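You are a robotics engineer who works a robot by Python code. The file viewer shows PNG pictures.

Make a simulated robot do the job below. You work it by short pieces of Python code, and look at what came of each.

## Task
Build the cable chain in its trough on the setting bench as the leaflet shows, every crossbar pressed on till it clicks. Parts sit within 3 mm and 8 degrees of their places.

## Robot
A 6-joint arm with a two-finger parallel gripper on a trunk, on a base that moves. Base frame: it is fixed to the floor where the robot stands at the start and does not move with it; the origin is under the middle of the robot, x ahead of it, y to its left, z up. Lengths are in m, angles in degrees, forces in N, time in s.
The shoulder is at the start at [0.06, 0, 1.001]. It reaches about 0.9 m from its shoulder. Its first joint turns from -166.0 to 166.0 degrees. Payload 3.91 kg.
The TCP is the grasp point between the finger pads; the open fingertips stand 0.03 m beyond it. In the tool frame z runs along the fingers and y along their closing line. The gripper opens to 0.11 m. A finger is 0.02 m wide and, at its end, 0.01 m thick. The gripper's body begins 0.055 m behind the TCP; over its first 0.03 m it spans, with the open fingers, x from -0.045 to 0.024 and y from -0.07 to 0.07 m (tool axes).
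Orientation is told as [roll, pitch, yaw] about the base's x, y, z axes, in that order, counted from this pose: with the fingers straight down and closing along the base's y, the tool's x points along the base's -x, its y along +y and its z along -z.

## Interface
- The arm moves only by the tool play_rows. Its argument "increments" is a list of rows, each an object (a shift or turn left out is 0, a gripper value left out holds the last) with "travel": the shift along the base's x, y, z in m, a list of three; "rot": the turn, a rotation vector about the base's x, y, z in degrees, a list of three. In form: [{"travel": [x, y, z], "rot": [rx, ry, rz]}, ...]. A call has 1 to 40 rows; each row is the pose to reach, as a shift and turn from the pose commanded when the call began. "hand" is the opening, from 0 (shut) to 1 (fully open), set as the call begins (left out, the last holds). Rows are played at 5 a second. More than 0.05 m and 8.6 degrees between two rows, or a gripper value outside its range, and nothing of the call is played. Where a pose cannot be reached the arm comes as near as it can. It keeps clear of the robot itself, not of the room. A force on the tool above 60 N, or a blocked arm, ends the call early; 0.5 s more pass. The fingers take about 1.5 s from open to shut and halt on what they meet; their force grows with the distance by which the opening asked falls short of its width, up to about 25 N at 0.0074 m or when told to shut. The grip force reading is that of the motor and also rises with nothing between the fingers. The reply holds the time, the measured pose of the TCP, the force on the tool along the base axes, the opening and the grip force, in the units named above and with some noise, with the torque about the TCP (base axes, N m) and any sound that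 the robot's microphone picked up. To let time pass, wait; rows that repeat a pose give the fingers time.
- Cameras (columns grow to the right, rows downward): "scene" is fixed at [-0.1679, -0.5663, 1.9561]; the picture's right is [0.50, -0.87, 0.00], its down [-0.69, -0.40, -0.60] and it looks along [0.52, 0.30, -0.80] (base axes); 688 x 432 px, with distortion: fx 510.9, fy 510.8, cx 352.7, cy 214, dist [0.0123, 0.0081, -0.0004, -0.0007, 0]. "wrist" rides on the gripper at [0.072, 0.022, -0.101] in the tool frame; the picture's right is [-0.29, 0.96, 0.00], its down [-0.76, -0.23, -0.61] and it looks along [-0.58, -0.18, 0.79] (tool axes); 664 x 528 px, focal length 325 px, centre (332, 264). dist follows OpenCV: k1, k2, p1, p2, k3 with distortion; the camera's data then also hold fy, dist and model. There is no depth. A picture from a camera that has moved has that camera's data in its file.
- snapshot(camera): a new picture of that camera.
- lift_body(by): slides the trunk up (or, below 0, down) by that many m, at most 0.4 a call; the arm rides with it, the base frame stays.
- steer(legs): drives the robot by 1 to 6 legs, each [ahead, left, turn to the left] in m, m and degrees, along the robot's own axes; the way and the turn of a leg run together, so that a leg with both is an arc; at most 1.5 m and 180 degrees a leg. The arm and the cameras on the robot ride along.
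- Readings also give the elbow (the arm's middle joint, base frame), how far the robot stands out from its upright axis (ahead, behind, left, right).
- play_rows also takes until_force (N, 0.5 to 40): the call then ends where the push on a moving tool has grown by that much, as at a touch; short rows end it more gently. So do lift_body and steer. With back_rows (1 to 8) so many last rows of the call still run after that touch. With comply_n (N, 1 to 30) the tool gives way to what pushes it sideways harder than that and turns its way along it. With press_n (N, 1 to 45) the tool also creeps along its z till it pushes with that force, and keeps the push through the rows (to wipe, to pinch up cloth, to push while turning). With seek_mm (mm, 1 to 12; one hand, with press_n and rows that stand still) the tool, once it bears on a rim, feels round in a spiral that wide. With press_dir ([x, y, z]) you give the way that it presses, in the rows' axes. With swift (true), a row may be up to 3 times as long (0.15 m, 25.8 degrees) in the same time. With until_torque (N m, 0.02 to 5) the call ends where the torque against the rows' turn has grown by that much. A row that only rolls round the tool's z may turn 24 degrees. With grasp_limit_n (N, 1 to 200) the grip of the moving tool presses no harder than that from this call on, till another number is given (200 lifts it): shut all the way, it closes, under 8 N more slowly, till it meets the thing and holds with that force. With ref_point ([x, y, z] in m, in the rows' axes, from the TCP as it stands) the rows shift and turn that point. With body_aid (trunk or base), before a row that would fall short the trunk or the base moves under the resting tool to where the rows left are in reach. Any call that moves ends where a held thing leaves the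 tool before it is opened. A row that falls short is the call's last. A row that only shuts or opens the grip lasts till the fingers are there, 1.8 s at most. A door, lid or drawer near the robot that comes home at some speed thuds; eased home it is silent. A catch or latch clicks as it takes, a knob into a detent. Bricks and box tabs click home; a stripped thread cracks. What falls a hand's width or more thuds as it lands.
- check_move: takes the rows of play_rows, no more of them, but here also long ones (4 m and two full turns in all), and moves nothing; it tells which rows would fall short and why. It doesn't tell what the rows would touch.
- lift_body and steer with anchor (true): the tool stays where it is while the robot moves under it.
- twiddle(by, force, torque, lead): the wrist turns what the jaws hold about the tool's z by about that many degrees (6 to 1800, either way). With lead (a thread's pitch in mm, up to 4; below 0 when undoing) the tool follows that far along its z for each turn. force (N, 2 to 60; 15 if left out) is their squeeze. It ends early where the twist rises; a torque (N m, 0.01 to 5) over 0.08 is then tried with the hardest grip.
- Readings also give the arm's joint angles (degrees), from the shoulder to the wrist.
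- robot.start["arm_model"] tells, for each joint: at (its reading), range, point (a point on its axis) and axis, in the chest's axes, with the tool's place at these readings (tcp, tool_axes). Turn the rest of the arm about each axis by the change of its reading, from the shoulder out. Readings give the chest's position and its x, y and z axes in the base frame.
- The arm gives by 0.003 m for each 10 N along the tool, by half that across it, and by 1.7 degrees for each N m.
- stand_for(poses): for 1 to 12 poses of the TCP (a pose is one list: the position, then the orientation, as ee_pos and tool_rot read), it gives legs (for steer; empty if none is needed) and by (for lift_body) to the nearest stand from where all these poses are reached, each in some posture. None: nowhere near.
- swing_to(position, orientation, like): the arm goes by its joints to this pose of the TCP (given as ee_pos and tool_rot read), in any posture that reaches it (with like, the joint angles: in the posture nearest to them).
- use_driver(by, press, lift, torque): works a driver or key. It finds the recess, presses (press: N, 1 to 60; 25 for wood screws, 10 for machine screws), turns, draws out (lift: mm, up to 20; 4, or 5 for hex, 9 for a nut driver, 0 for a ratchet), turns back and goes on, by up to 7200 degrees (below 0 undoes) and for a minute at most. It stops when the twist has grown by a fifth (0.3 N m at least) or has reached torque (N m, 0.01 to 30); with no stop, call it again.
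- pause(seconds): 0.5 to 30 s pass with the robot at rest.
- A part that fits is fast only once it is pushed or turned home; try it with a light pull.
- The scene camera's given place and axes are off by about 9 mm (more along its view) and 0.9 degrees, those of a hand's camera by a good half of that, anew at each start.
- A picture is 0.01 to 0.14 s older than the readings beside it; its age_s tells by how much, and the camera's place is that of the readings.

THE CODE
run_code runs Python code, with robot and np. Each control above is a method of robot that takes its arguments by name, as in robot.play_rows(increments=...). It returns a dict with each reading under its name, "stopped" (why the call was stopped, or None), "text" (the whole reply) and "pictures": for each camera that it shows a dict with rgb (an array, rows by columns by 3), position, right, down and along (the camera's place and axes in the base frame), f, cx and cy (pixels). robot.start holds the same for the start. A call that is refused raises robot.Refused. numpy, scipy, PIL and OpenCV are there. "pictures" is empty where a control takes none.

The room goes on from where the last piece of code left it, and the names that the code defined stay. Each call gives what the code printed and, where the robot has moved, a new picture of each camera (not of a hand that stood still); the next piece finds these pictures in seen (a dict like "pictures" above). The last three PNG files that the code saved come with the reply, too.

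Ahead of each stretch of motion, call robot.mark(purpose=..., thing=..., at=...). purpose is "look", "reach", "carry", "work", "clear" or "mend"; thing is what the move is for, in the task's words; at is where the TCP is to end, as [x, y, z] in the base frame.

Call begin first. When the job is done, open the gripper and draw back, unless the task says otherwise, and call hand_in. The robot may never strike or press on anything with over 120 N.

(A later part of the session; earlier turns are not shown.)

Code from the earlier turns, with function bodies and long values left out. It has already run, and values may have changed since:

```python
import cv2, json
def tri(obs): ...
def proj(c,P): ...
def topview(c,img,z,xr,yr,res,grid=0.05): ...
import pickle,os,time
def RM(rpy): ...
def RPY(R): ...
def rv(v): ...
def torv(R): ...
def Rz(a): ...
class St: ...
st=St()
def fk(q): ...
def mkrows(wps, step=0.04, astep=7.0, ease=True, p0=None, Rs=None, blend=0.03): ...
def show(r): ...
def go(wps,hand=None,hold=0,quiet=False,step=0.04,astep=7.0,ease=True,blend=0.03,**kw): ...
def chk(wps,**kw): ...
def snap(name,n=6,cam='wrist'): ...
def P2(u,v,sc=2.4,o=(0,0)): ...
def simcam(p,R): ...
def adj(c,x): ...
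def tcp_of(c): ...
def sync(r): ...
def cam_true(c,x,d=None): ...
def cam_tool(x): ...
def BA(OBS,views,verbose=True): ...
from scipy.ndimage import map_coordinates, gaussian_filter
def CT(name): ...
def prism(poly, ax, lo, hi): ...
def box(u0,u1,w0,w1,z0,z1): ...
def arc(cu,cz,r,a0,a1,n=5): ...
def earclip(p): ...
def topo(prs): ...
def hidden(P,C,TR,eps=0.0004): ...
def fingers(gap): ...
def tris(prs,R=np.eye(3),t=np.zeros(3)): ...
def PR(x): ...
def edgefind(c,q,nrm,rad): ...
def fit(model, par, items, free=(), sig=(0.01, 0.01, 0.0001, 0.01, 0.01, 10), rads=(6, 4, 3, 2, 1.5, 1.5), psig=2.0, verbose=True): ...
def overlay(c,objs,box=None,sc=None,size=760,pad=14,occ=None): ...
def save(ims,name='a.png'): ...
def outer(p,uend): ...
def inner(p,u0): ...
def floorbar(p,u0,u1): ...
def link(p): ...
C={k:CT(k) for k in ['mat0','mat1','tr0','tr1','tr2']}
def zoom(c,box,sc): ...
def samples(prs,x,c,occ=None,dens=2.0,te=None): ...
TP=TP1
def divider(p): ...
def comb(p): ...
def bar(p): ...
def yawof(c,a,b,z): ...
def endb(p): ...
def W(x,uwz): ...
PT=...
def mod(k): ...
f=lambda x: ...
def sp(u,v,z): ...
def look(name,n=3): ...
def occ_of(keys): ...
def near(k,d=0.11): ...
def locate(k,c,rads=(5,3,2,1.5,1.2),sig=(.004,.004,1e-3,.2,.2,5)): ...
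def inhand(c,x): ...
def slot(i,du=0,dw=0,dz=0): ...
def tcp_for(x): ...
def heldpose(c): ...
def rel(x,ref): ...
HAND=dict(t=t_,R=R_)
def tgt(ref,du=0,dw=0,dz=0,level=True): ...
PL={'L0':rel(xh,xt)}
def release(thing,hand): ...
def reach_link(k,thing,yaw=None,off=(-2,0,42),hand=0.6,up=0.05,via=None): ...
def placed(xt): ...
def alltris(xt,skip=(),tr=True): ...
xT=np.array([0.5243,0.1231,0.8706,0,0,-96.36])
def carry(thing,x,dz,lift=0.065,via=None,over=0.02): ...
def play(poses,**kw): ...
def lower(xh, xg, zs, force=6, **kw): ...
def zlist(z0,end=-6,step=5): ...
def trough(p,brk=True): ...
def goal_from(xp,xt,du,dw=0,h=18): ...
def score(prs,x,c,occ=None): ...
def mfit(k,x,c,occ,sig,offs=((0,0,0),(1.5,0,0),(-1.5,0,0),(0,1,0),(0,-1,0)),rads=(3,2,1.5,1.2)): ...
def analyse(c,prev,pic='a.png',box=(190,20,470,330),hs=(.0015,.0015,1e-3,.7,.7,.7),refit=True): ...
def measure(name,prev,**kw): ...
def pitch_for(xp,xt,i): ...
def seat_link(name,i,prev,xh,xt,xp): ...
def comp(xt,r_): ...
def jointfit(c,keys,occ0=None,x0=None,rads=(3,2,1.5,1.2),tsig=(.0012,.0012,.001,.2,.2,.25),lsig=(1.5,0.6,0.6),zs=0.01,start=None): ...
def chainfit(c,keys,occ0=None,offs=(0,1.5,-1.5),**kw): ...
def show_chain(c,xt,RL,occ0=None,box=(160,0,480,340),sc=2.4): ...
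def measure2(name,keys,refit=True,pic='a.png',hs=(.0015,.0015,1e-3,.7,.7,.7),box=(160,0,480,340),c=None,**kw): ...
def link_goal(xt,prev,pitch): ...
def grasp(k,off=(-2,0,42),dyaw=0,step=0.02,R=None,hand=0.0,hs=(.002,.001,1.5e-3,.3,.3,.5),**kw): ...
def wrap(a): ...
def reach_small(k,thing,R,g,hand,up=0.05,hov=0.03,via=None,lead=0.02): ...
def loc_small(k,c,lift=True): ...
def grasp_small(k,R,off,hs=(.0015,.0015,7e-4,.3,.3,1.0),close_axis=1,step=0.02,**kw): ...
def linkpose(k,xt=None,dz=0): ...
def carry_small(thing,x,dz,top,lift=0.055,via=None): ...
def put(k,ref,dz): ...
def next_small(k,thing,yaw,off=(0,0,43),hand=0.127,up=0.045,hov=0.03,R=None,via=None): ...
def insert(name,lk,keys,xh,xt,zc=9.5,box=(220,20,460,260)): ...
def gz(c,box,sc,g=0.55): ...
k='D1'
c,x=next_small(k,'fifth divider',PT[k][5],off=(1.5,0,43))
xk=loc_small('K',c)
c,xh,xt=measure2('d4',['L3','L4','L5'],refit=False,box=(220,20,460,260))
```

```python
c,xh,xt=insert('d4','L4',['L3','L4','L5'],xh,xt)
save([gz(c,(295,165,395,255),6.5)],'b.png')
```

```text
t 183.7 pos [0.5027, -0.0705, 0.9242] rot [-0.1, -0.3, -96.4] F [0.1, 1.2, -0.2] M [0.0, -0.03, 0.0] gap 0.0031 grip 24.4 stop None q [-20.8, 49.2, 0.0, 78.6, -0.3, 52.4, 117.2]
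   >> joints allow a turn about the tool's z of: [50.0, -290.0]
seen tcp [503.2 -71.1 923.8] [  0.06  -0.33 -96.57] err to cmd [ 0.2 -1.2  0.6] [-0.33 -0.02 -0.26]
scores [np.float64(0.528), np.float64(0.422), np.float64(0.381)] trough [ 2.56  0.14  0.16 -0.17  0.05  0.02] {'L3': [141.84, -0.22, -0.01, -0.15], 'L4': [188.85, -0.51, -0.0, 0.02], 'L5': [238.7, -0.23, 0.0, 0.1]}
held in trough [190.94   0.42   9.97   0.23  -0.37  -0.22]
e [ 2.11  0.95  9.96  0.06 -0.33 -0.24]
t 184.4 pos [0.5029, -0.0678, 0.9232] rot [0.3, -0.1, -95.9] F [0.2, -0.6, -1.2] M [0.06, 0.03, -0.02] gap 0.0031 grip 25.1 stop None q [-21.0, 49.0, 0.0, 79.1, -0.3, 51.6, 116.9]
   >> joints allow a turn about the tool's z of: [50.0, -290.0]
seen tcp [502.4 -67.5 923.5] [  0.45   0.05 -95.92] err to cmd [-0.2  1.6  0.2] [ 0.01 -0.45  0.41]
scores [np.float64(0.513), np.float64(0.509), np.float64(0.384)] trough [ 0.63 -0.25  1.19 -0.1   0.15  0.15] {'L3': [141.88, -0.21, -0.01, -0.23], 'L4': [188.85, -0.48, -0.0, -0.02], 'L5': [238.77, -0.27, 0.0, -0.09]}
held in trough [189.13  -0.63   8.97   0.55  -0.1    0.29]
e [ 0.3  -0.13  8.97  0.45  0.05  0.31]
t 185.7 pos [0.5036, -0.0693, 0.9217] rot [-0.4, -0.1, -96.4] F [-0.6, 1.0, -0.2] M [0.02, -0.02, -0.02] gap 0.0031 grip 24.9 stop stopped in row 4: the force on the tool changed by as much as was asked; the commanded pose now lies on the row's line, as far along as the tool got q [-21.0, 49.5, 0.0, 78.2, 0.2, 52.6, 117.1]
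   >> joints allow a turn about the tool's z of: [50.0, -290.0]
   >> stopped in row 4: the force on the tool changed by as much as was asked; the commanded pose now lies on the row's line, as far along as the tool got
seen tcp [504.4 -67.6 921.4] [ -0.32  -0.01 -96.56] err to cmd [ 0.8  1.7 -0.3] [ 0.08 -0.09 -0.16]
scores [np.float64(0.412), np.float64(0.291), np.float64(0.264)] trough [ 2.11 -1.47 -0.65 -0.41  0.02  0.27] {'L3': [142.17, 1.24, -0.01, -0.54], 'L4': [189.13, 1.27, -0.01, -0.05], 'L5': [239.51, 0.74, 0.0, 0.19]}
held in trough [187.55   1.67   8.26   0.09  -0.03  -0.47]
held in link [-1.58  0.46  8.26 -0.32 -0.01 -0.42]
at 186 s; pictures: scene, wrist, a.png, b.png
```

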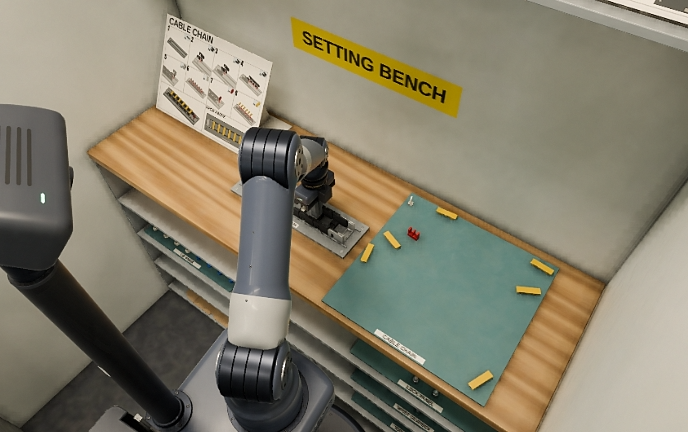

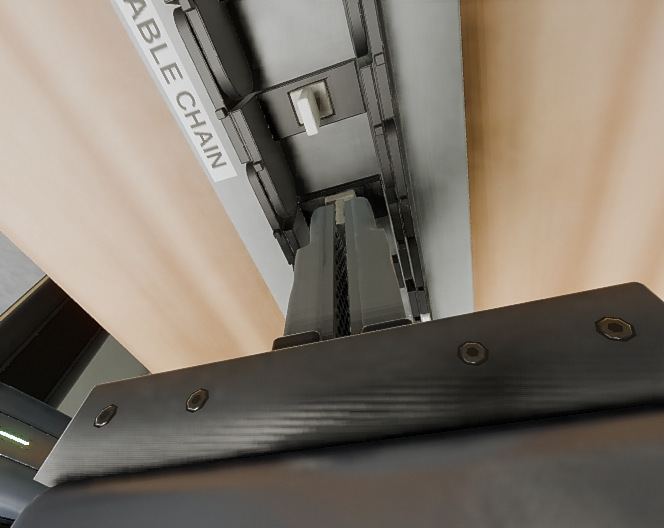

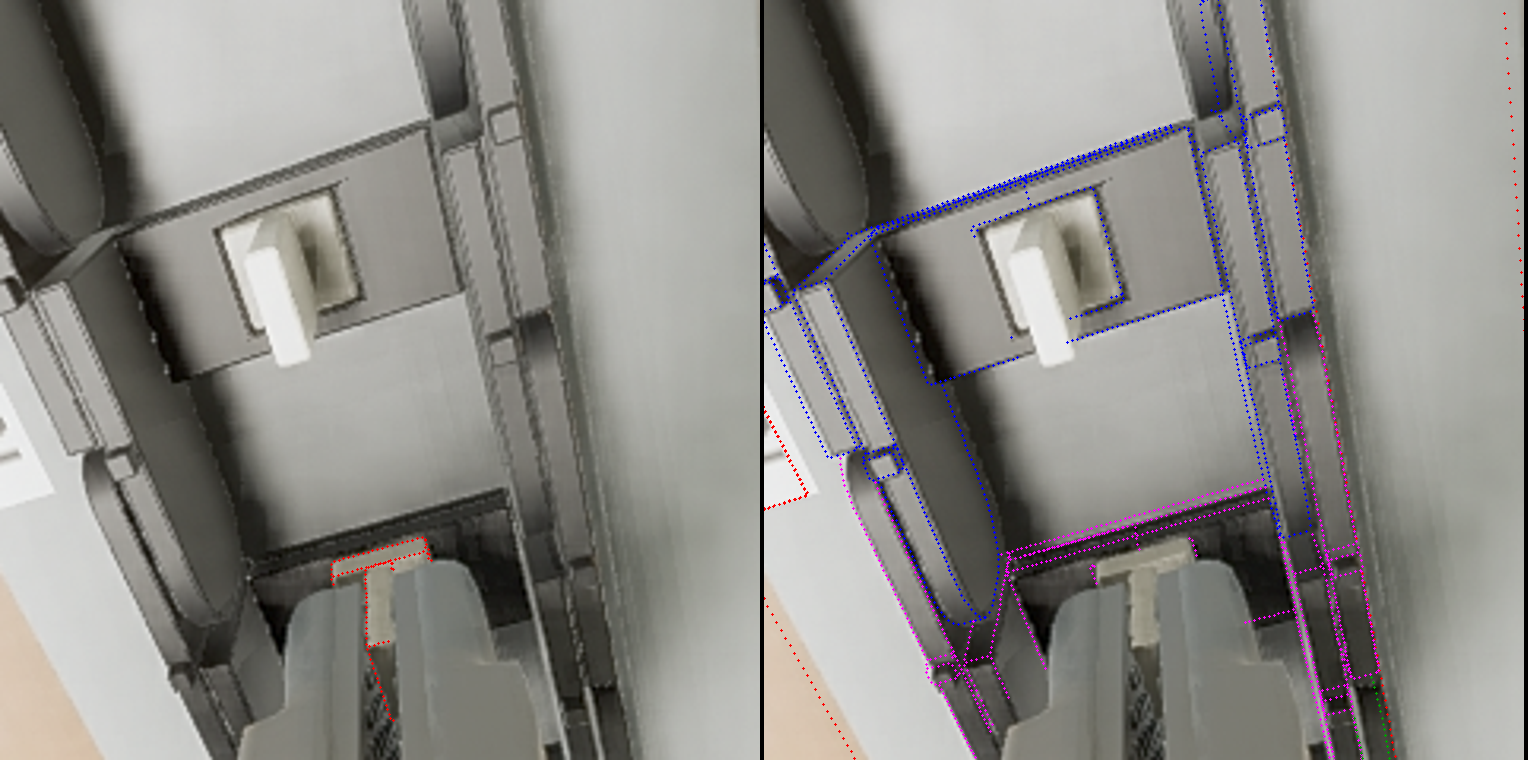

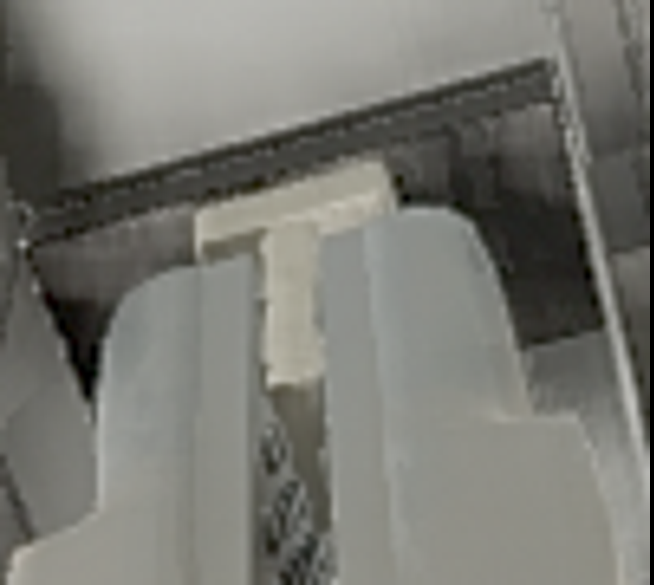

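```python
def gradmaps(c):
    if 'gx' not in c:
        g=np.sqrt(c['rgb'].astype(np.float32)/255+0.01); g=gaussian_filter(g,(0.5,0.5,0))
        c['gy'],c['gx']=np.gradient(g,axis=(0,1))
    return c['gx'],c['gy']
def gscore(c,P,nr,D):
    gx,gy=gradmaps(c); Q=proj(c,P[None]+D[:,None]).astype(np.float32)
    a=cv2.remap(gx,Q[...,0],Q[...,1],cv2.INTER_LINEAR); b=cv2.remap(gy,Q[...,0],Q[...,1],cv2.INTER_LINEAR)
    m=np.linalg.norm(a*nr[None,:,:1]+b*nr[None,:,1:],axis=2)
    return np.sqrt(np.minimum(m,0.2)).sum(1)
def pts3(prs,x,c,occ):
    a,b,t,q,nr=samples(prs,x,c,occ); Vm=np.vstack(prs)@PR(x).T+x[:3]; return Vm[a]*(1-t)+Vm[b]*t,nr
def scene_pts(c,xt,keys,occ0):
    P=dict(placed(xt)); TR={k:tris(mod(k),PR(x),x[:3]) for k,x in P.items() if np.linalg.norm(x[:2]-c['position'][:2])<0.22}; TR['T']=tris(trough(TP),PR(xt),xt[:3]); o={}
    for k in ['T']+keys:
        oc=np.vstack([t for j,t in TR.items() if j!=k and (k=='T' or j=='T' or np.linalg.norm(P[j][:2]-P[k][:2])<0.11)]+([occ0] if occ0 is not None else []))
        o[k]=pts3(trough(TP) if k=='T' else mod(k),xt if k=='T' else P[k],c,oc)
    return o
def grid(xt,ru,rw,rz,s_=0.25):
    G=np.array(np.meshgrid(np.arange(-ru,ru+1e-6,s_),np.arange(-rw,rw+1e-6,s_),np.arange(-rz,rz+1e-6,0.75),indexing='ij')).reshape(3,-1).T
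    return G,(G/1000)@PR(xt).T
def carrykids(old):
    for k,v in KID.items():
        if k in PL and v in old and k not in old: PL[k][[0,1,5]]+=(PL[v]-old[v])[[0,1,5]]
KID={'Da':'L0','Db':'L1','Dc':'L2','Dd':'L3','De':'L4','Df':'L5','Ka':'E','Ba':'L0','Bb':'L1','Bc':'L2','Bd':'L3','Be':'L4','Bf':'L5'}
def chainfit(c,keys,occ0=None,verbose=True,**kw):
    x0=np.array(xT); keep={k:PL[k].copy() for k in PL}; old={k:PL[k].copy() for k in keys}
    SP=scene_pts(c,x0,keys,occ0); G,D=grid(x0,3,2.5,2.25,0.33)
    sc=sum(gscore(c,P,nr,D) for P,nr in SP.values() if len(P)); x0[:3]+=D[sc.argmax()]
    s_,xt,R_=jointfit(c,keys,occ0,x0=x0,rads=(2,1.5),**kw); PL.update(R_)
    for rep in range(2):
        SP=scene_pts(c,xt,keys,occ0); G,D=grid(xt,2.5,1.5,0); moved=False
        for k in ['T']+keys:
            P,nr=SP[k]
            if len(P)<60: continue
            sc=gscore(c,P,nr,D); i=sc.argmax(); i0=np.linalg.norm(G,axis=1).argmin()
            if np.linalg.norm(G[i])>0.55 and sc[i]>1.02*sc[i0]:
                moved=True
                if k=='T':
                    xt[:3]+=D[i]
                    for j in PL: PL[j]=PL[j]-np.r_[G[i],0,0,0]
                else: PL[k]=PL[k]+np.r_[G[i],0,0,0]
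                if verbose: print('  shift',k,G[i],round(sc[i]/sc[i0],2))
        s_,xt,R_=jointfit(c,keys,occ0,x0=xt,rads=(1.5,1.2),**kw); PL.update(R_)
        if not moved: break
    PL.update(keep); PL.update(R_); carrykids(old)
    if verbose: print('score',round(s_,3),'trough',rel(xt,xT).round(2),{k:v[[0,1,5]].round(2).tolist() for k,v in R_.items()})
    return xt,R_
PL['L3']=np.array([142.5,-0.2,0,0,0,0]); PL['L4']=np.array([190.5,-0.4,0,0,0,0]); PL['L5']=np.array([239.,-0.4,0,0,0,0]); put('Dd','L3',3)
t0=time.time()
for nm in ['d4','d4a0','d4a1','d4b']:
    c,xh,xt=measure2(nm,['L3','L4','L5'],refit=False,c=C[nm],box=(220,20,460,260)); print(rel(xh,linkpose('L4',xt)).round(2))
print(time.time()-t0)
```

```text
score 0.561 trough [ 1.96  0.55  0.84 -0.2   0.25  0.06] {'L3': [141.81, -0.21, -0.17], 'L4': [190.05, -0.52, -0.08], 'L5': [238.64, -0.3, -0.01]}
held in trough [190.36  -2.35  12.11  -0.05  -0.03   0.3 ]
[ 0.36 -1.79 12.11 -0.25  0.23  0.38]
score 0.556 trough [ 2.57  0.19  0.38 -0.2   0.11  0.  ] {'L3': [141.82, -0.23, -0.16], 'L4': [190.02, -0.53, -0.02], 'L5': [238.69, -0.24, 0.07]}
held in trough [190.92   0.4    9.95   0.26  -0.43  -0.21]
[ 0.92  0.97  9.95  0.06 -0.33 -0.19]
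score 0.546 trough [ 0.66 -0.05  1.81 -0.13  0.34  0.1 ] {'L3': [141.82, -0.2, -0.2], 'L4': [190.01, -0.49, -0.01], 'L5': [238.85, -0.18, 0.04]}
held in trough [189.08  -0.63   8.98   0.57  -0.29   0.35]
[-0.88 -0.12  8.99  0.45  0.05  0.35]
score 0.541 trough [ 2.31  1.39  0.1  -0.19  0.18  0.01] {'L3': [141.83, -0.22, -0.18], 'L4': [190.02, -0.55, -0.01], 'L5': [238.78, -0.29, 0.01]}
held in trough [187.31  -0.29   8.01  -0.13  -0.19  -0.2 ]
[-2.68  0.29  8.03 -0.32 -0.01 -0.19]
42.76747751235962
at 186 s; pictures: a.png
```

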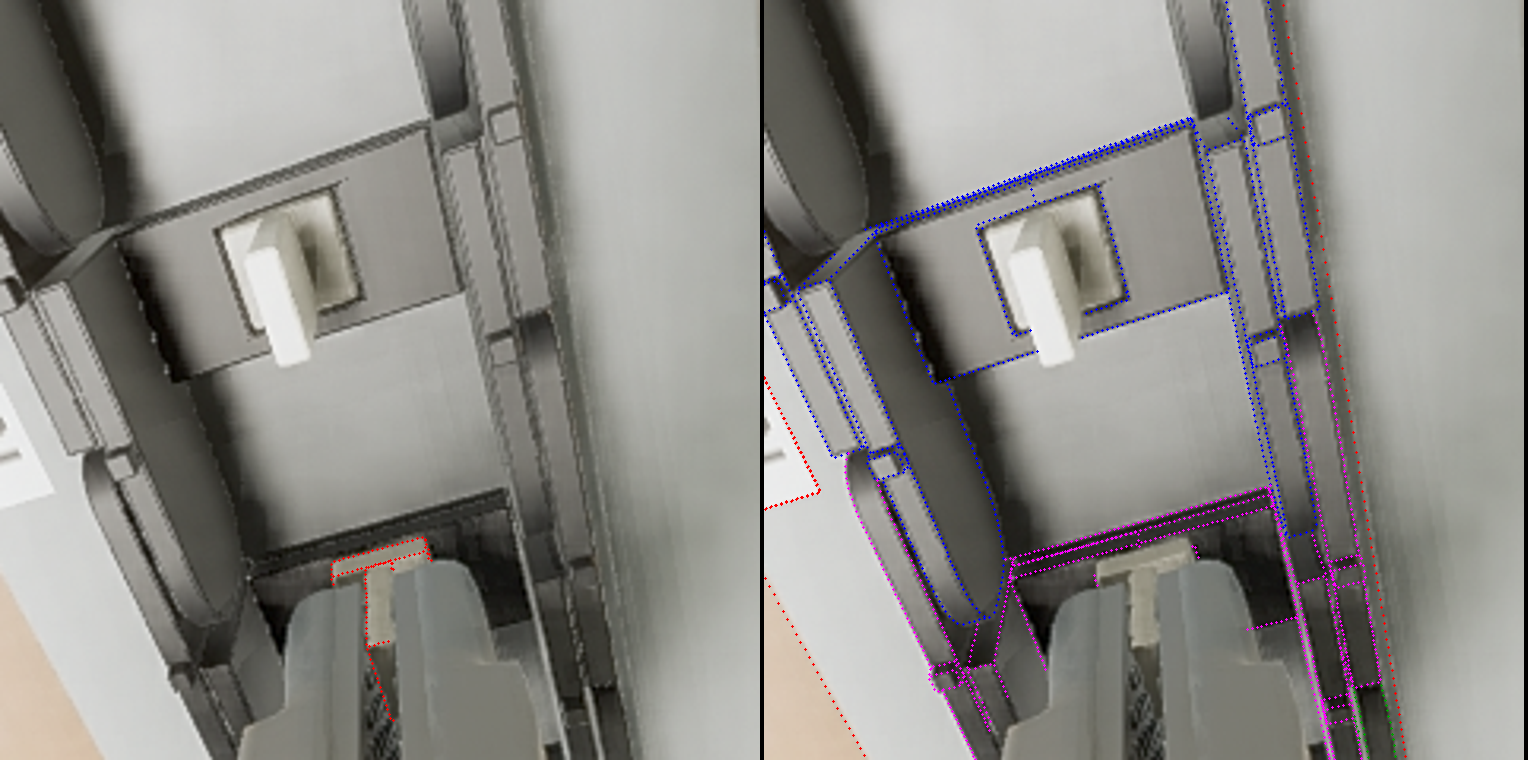

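```python
robot.mark(purpose='mend',thing='fifth divider',at=tcp_for(linkpose('L4',xt,dz=3))[0].round(3).tolist())
xg=linkpose('L4',xt)
r=play([tcp_for(tgt(xg,-1.5,0,9.5)),tcp_for(tgt(xg,-0.2,0,9.3))])
c,xh,xt=measure2('d4c',['L3','L4','L5'],refit=False,pic=None); print(rel(xh,linkpose('L4',xt)).round(2))
c,xh,xt=insert('d4c','L4',['L3','L4','L5'],xh,xt)
save([gz(c,(295,165,395,255),6.5)],'b.png')
```

```text
t 186.4 pos [0.5022, -0.0692, 0.9226] rot [-0.1, 0.2, -96.4] F [0.3, -0.7, 0.0] M [0.02, -0.01, -0.04] gap 0.0031 grip 24.9 stop None q [-20.8, 48.9, 0.0, 79.0, 0.3, 51.9, 116.8]
   >> joints allow a turn about the tool's z of: [50.0, -290.0]
seen tcp [502.5 -69.8 923.8] [  0.01   0.3  -96.44] err to cmd [-1.1  0.1  1.2] [ 0.3  -0.04 -0.07]
score 0.564 trough [ 2.34  0.55  1.04 -0.28  0.19  0.1 ] {'L3': [141.82, -0.23, -0.18], 'L4': [190.08, -0.57, -0.02], 'L5': [238.83, -0.33, -0.0]}
held in trough [189.52  -1.18   9.63   0.29   0.11  -0.18]
[-0.53 -0.56  9.64  0.01  0.3  -0.16]
t 188.1 pos [0.5029, -0.0706, 0.9169] rot [0.3, -0.3, -96.0] F [0.6, 0.4, -0.3] M [0.01, 0.01, 0.02] gap 0.0031 grip 24.6 stop stopped in row 6: the force on the tool changed by as much as was asked; the commanded pose now lies on the row's line, as far along as the tool got q [-20.8, 49.7, 0.0, 79.0, -0.4, 51.2, 116.8]
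   >> joints allow a turn about the tool's z of: [50.0, -290.0]
   >> stopped in row 6: the force on the tool changed by as much as was asked; the commanded pose now lies on the row's line, as far along as the tool got
seen tcp [502.4 -70.4 917.1] [  0.3   -0.16 -95.96] err to cmd [-0.5  0.2  0.2] [ 0.13 -0.02  0.04]
score 0.55 trough [ 2.   -0.24  1.2  -0.19  0.23  0.1 ] {'L3': [141.94, -0.25, -0.13], 'L4': [190.27, -0.52, 0.08], 'L5': [238.89, -0.27, 0.07]}
held in trough [190.75  -0.18   2.86   0.49  -0.4    0.31]
held in link [ 0.49  0.35  2.88  0.3  -0.16  0.23]
at 188 s; pictures: scene, wrist, a.png, b.png
```

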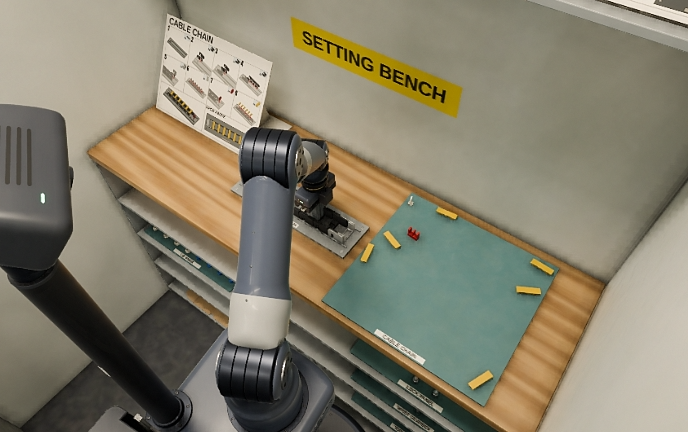

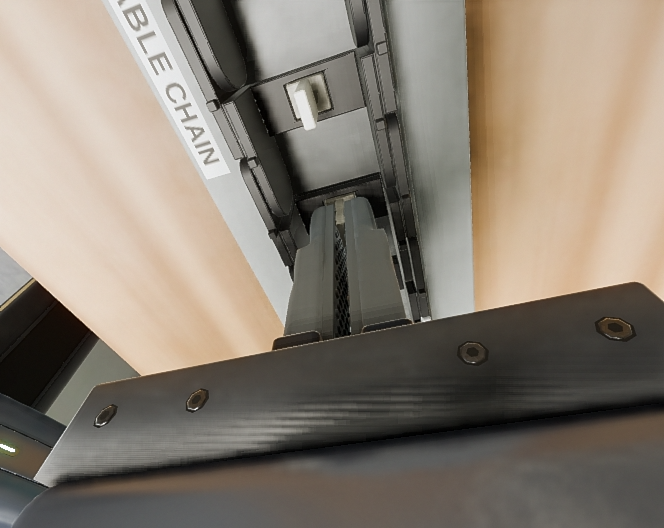

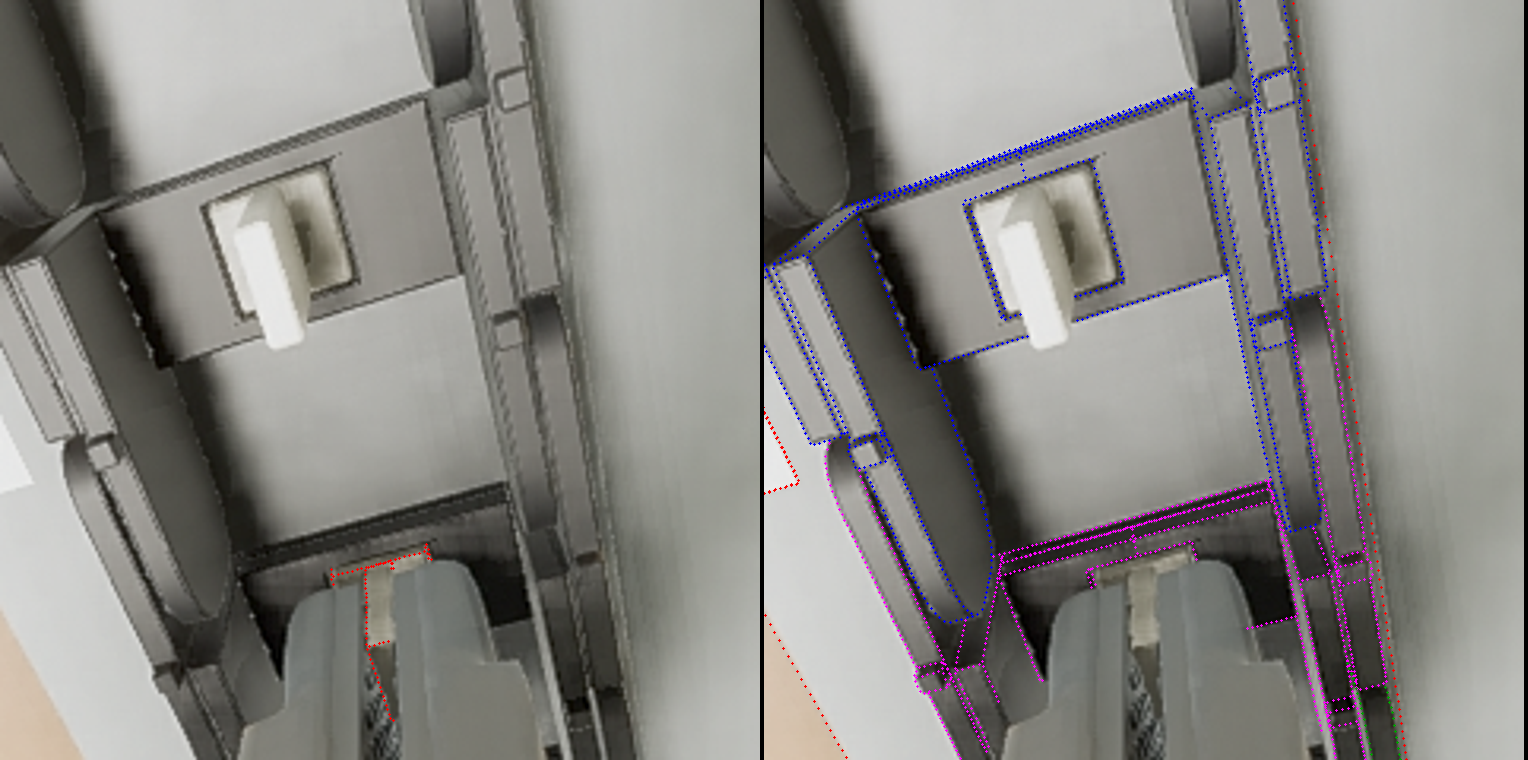

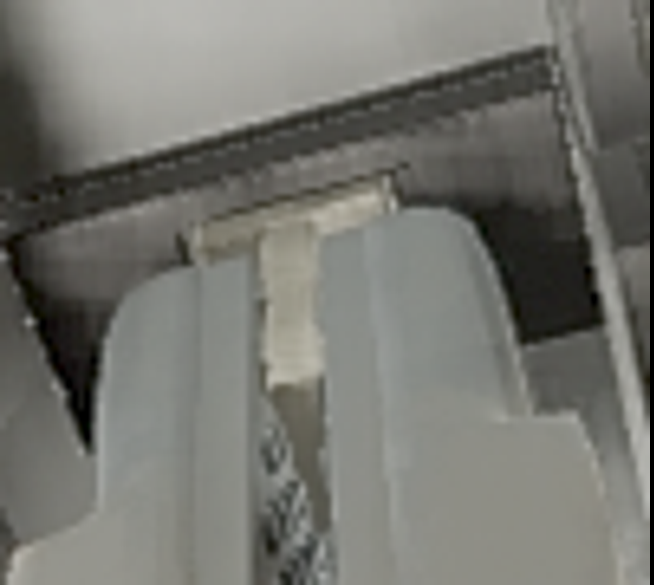

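```python
TP['la1']=164.0
for k_ in ('L3','L4','L5','Dd'): PL[k_][0]+=1.6
put('De','L4',3)
r=release('fifth divider',0.127)
k='D4'; c,x=next_small(k,'sixth divider',PT[k][5],off=(1.5,0,43))
```

```text
t 192.9 pos [0.6778, -0.265, 0.9417] rot [-0.4, -0.2, 10.8] F [-0.5, -0.2, 0.2] M [-0.02, 0.0, 0.01] gap 0.0139 grip 0.1 stop None q [1.4, 68.1, 0.0, 36.5, -0.3, 75.0, -12.3]
   >> joints allow a turn about the tool's z of: [180.0, -160.0]
seen tcp [ 678.4 -265.4  941.3] [-0.35 -0.06 10.79] err to cmd [-0.2 -1.5  0.3] [-0.33 -0.12 -0.  ]
D4 scores [(0.601, [-0.2, 0.2, 0.7]), (0.601, [-0.2, 0.2, 0.6]), (0.601, [-0.2, 0.2, 0.6]), (0.601, [-0.2, 0.2, 0.6]), (0.601, [-0.1, 0.2, 0.6])]
D4 [ 676.9 -264.1  868. ] [ 0.  0. 11.]
at 193 s; pictures: scene, wrist, c.png
```

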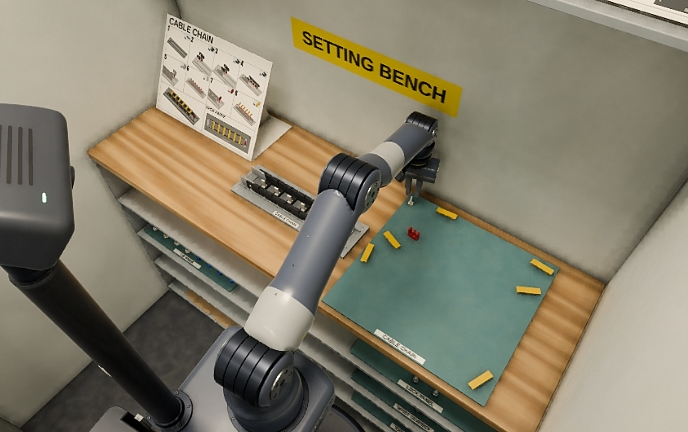

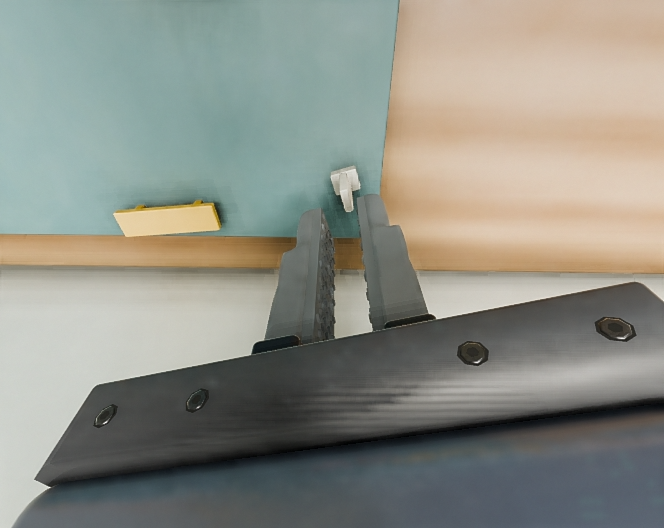

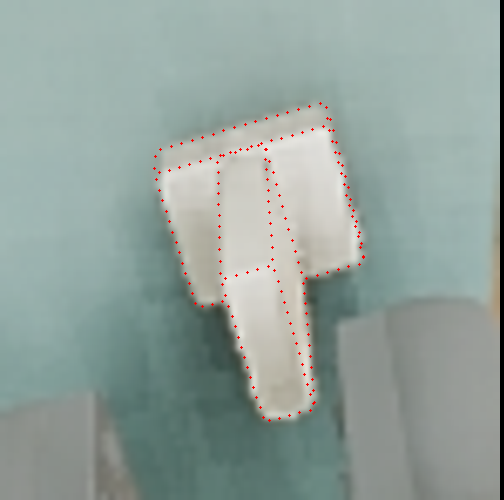

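```python
loc_small('B3',c)
c,xh=grasp_small(k,RM((0,0,x[5])),(1.5,0,43)); HAND['t']=HAND['t1']*[1,0,1]; HAND['R']=HAND['R']@Rz(180)
r=carry_small('sixth divider',linkpose('L5',dz=3),9.5,46)
c,xh,xt=measure2('d5',['L4','L5','E'],refit=False,box=(170,0,490,320))
print('held in link',rel(xh,linkpose('L5',xt)).round(2))
```

```text
B3 scores [(0.84, [1.6, -0.9, 0.4]), (0.84, [1.6, -0.9, 0.4]), (0.84, [1.6, -0.9, 0.4]), (0.839, [1.6, -0.9, 0.4]), (0.839, [1.6, -0.9, 0.4])]
B3 [ 688.8 -366.7  867.7] [-0.1 -0.  -0.7]
seen tcp [ 678.9 -263.3  909.7] [ 0.14  0.18 10.74] err to cmd [ 0.5  0.5 -1.2] [ 0.11  0.2  -0.21]
D4 scores [(0.68, [-0.5, 0.4, 0.2]), (0.677, [-0.5, 0.4, 0.2]), (0.676, [-0.5, 0.4, 0.2]), (0.639, [-0.3, 0.4, -0.1]), (0.237, [-0.5, -1.4, 0.1])]
before [ 2.48 -0.05 41.55] force [0.3, -1.1, 0.2]
t 194.7 pos [0.6784, -0.2626, 0.9099] rot [0.1, 0.2, 10.8] F [0.4, 0.2, 0.0] M [0.02, -0.01, 0.02] gap 0.0029 grip 24.7 stop None q [1.3, 70.9, 0.0, 36.6, 0.1, 72.7, -12.3]
   >> mean force: [-0.15, -0.22, 0.19]
   >> joints allow a turn about the tool's z of: [180.0, -160.0]
seen tcp [ 679.  -263.4  909.9] [ 0.13  0.23 10.74] err to cmd [ 0.1 -0.1  0.1] [-0.03  0.05  0.  ]
D4 scores [(0.588, [0.1, 0.2, -0.2]), (0.588, [0.0, 0.2, -0.1]), (0.586, [0.1, 0.2, -0.3])]
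in hand [ 2.38  0.2  41.74] [ 0.1   0.13 -0.36]
t 198.5 pos [0.4976, -0.1116, 0.9267] rot [0.1, -0.3, 83.8] F [-0.9, -0.4, 0.1] M [0.01, 0.0, 0.02] gap 0.0026 grip 25.1 stop None q [-16.1, 46.7, 0.0, 83.1, 0.5, 50.2, -68.2]
   >> joints allow a turn about the tool's z of: [240.0, -100.0]
seen tcp [ 497.3 -112.   925.1] [ 0.34 -0.24 83.69] err to cmd [-0.3  1.5 -0.7] [ 0.28  0.32 -0.02]
score 0.518 trough [-1.33  0.01  0.28 -0.13  0.22  0.06] {'L4': [192.38, 0.11, 0.06], 'L5': [240.63, 0.28, -0.02], 'E': [288.2, 0.6, -0.14]}
held in trough [240.1   -1.3   12.47  -0.22   0.02  -0.01]
held in link [-0.48 -1.55 12.47 -0.34  0.24  0.01]
at 199 s; pictures: scene, wrist, b.png, a.png
```

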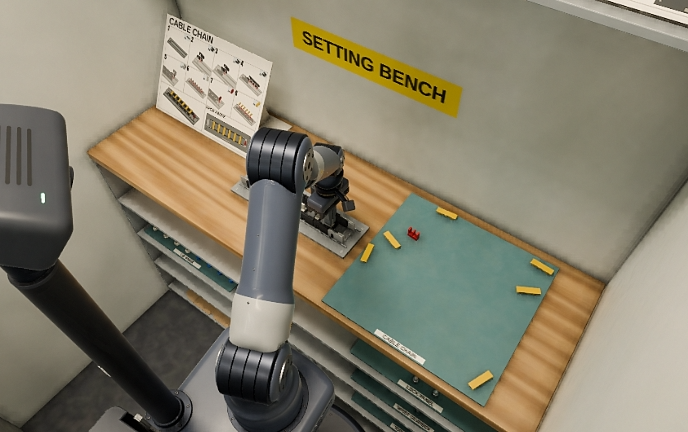

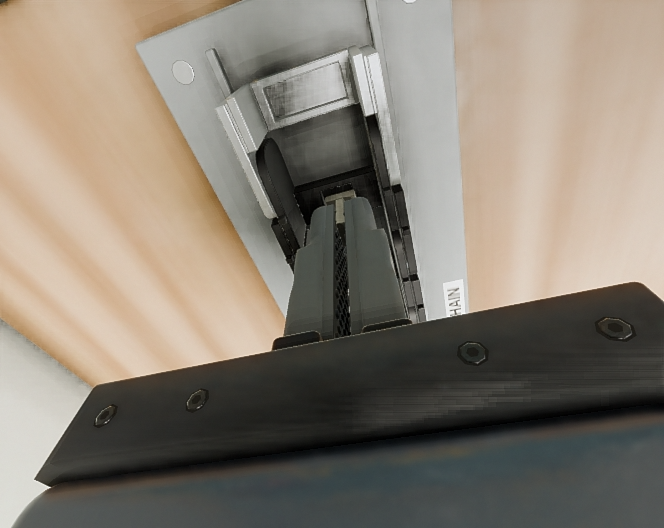

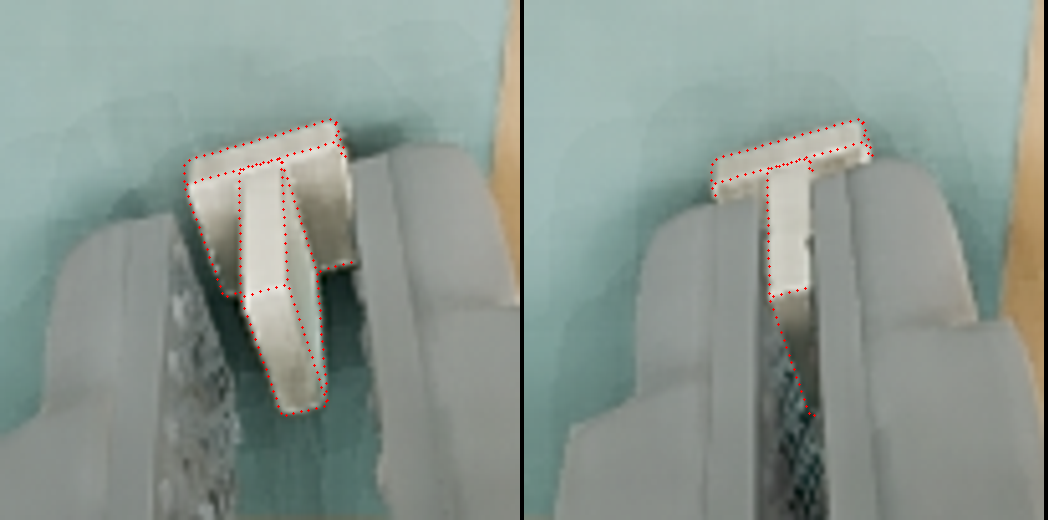

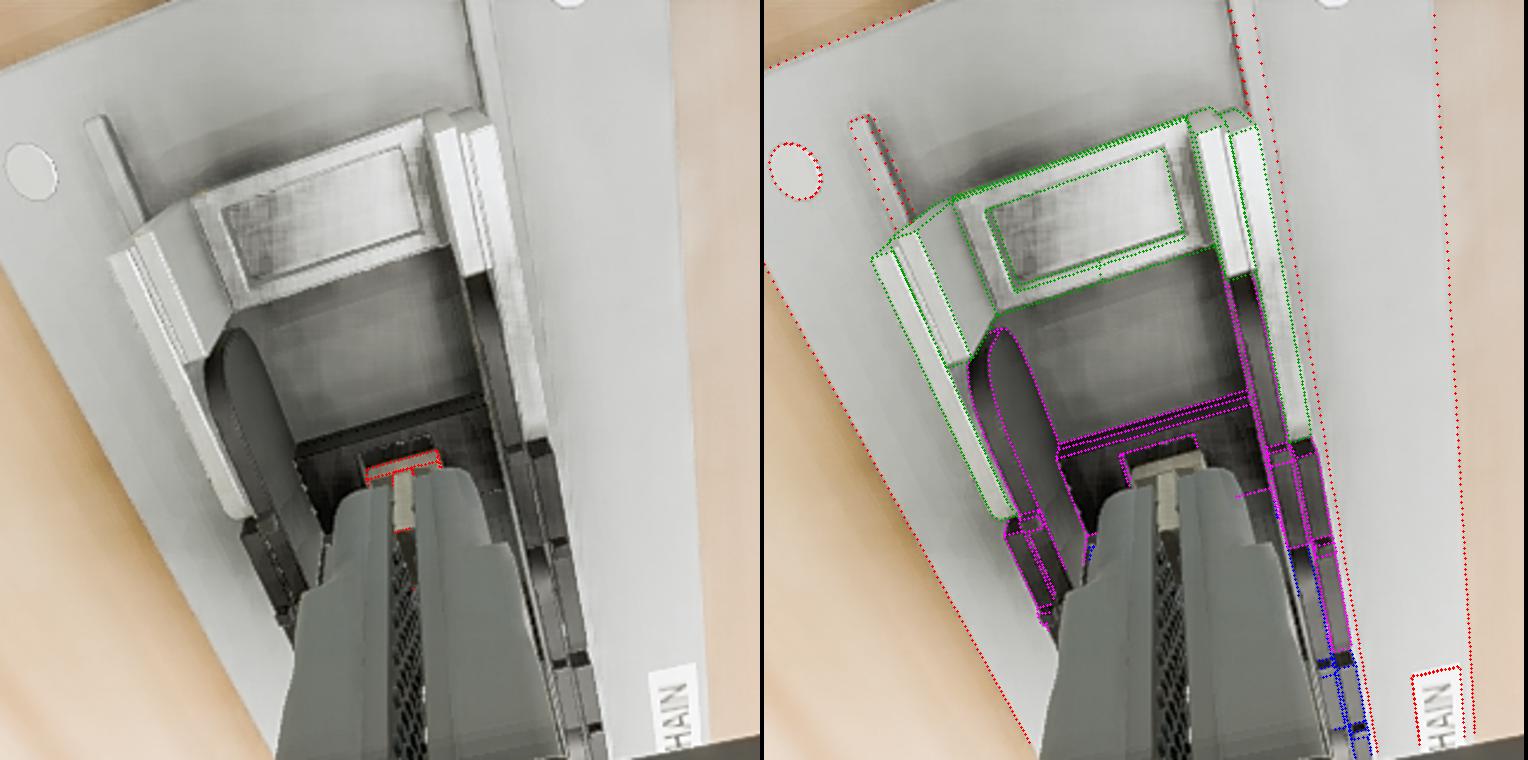

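```python
c,xh,xt=insert('d5','L5',['L4','L5','E'],xh,xt)
save([gz(c,(295,165,395,255),6.5)],'b.png')
```

```text
t 199.2 pos [0.4974, -0.1134, 0.9232] rot [0.0, 0.1, 83.9] F [-0.2, 0.1, 0.6] M [-0.01, -0.02, -0.02] gap 0.0026 grip 25.3 stop None q [-16.3, 46.9, 0.0, 83.1, -0.1, 49.9, -67.6]
   >> joints allow a turn about the tool's z of: [240.0, -100.0]
seen tcp [ 498.  -111.3  923.8] [ 0.01  0.17 83.75] err to cmd [-0.6  1.1  1.7] [-0.17  0.03  0.07]
score 0.521 trough [-2.39  0.14  0.56 -0.05  0.23  0.07] {'L4': [192.38, 0.12, 0.12], 'L5': [240.66, 0.3, -0.0], 'E': [288.22, 0.65, -0.17]}
held in trough [240.77  -0.66  10.98   0.04  -0.41   0.04]
e [ 0.15 -0.96 10.97 -0.01 -0.17  0.04]
t 200.9 pos [0.4998, -0.1123, 0.9172] rot [-0.3, -0.1, 83.9] F [-1.1, 1.2, 0.4] M [0.01, 0.06, 0.02] gap 0.0026 grip 25.3 stop stopped in row 6: the force on the tool changed by as much as was asked; the commanded pose now lies on the row's line, as far along as the tool got q [-16.1, 47.7, 0.0, 83.1, 0.1, 48.8, -67.9]
   >> joints allow a turn about the tool's z of: [240.0, -100.0]
   >> stopped in row 6: the force on the tool changed by as much as was asked; the commanded pose now lies on the row's line, as far along as the tool got
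seen tcp [ 498.8 -113.2  916.9] [-0.17 -0.03 83.8 ] err to cmd [-1.  -0.9 -0.3] [-0.05  0.14 -0.1 ]
  shift L4 [-2.25 -0.25  0.  ] 1.05
score 0.448 trough [-1.16  0.7  -0.92  0.13  0.3  -0.07] {'L4': [190.49, -0.36, 0.42], 'L5': [241.05, 0.22, 0.22], 'E': [288.02, 0.74, 0.12]}
held in trough [241.14   0.61   5.87   0.04  -0.27   0.23]
held in link [0.11 0.37 5.85 0.17 0.03 0.01]
at 201 s; pictures: scene, wrist, a.png, b.png
```

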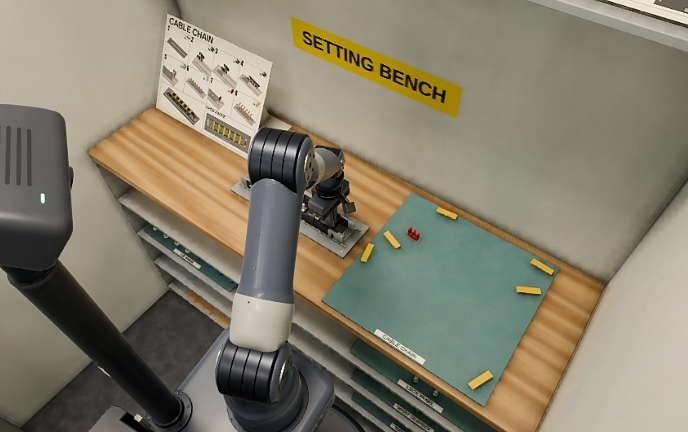

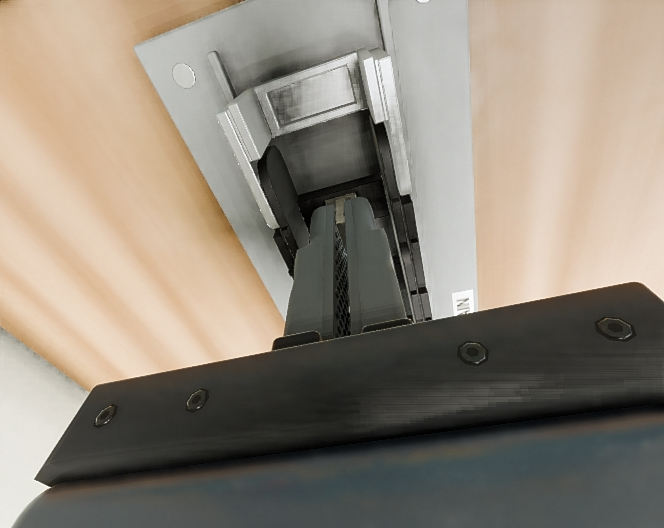

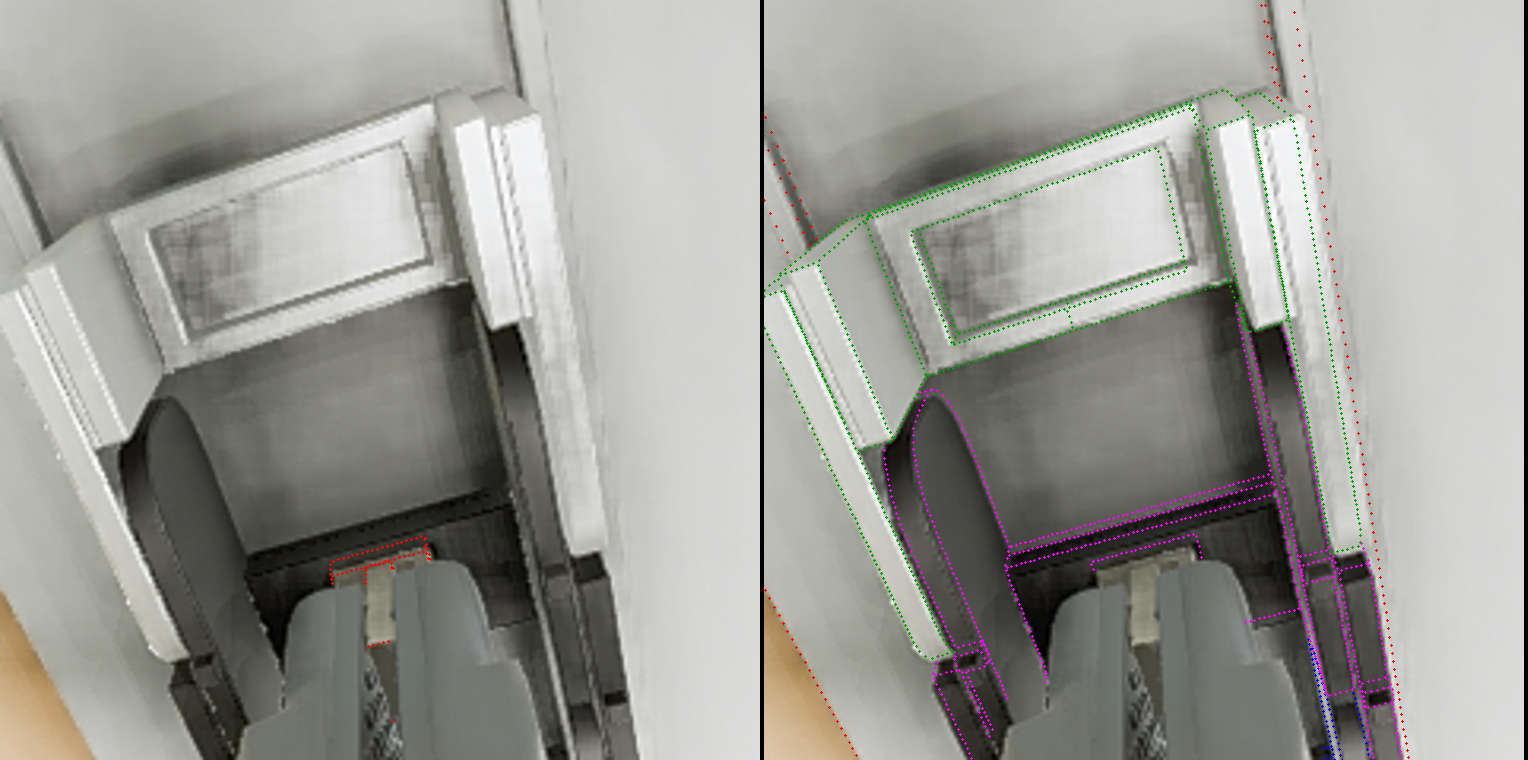

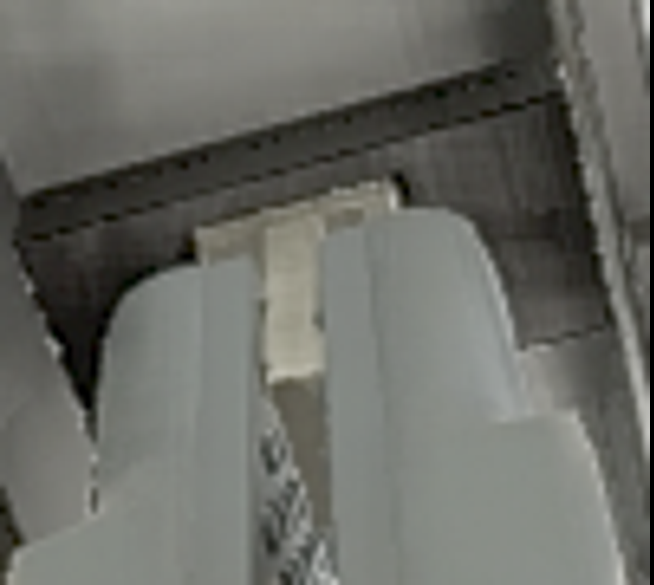

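```python
PL['L4']=np.array([192.38,0.12,0,0,0,0.1]); PL['L5']=np.array([240.6,0.3,0,0,0,0]); PL['E']=np.array([288.2,0.6,0,0,0,-0.15]); put('De','L4',3); put('Df','L5',3)
r=release('sixth divider',0.127)
r=go([(st.p+[0,0,0.03],st.R)],ease=False,quiet=True)
k='K'; c,x=next_small(k,'comb',PT[k][5]+90,off=(0,5,40),hand=0.2,up=0.015)
```

```text
t 204.4 pos [0.5794, -0.3152, 0.9366] rot [0.1, 0.0, 78.6] F [-0.5, -0.1, -0.4] M [-0.01, -0.02, 0.01] gap 0.0217 grip 0.1 stop None q [7.0, 53.6, 0.0, 66.5, 0.1, 59.8, -85.9]
   >> joints allow a turn about the tool's z of: [250.0, -80.0]
seen tcp [ 580.  -315.3  936.5] [ 0.11 -0.06 78.6 ] err to cmd [-0.6 -1.3 -1.5] [0.08 0.09 0.07]
K scores [(0.659, [-0.9, 2.9, -1.7]), (0.658, [-0.9, 2.9, -1.7]), (0.657, [-0.9, 2.9, -1.7]), (0.641, [-0.7, 2.7, -1.4]), (0.386, [-0.9, -1.6, -1.4])]
K [ 579.3 -316.   865.6] [ -0.    0.  -11.8]
at 204 s; pictures: scene, wrist, c.png
```

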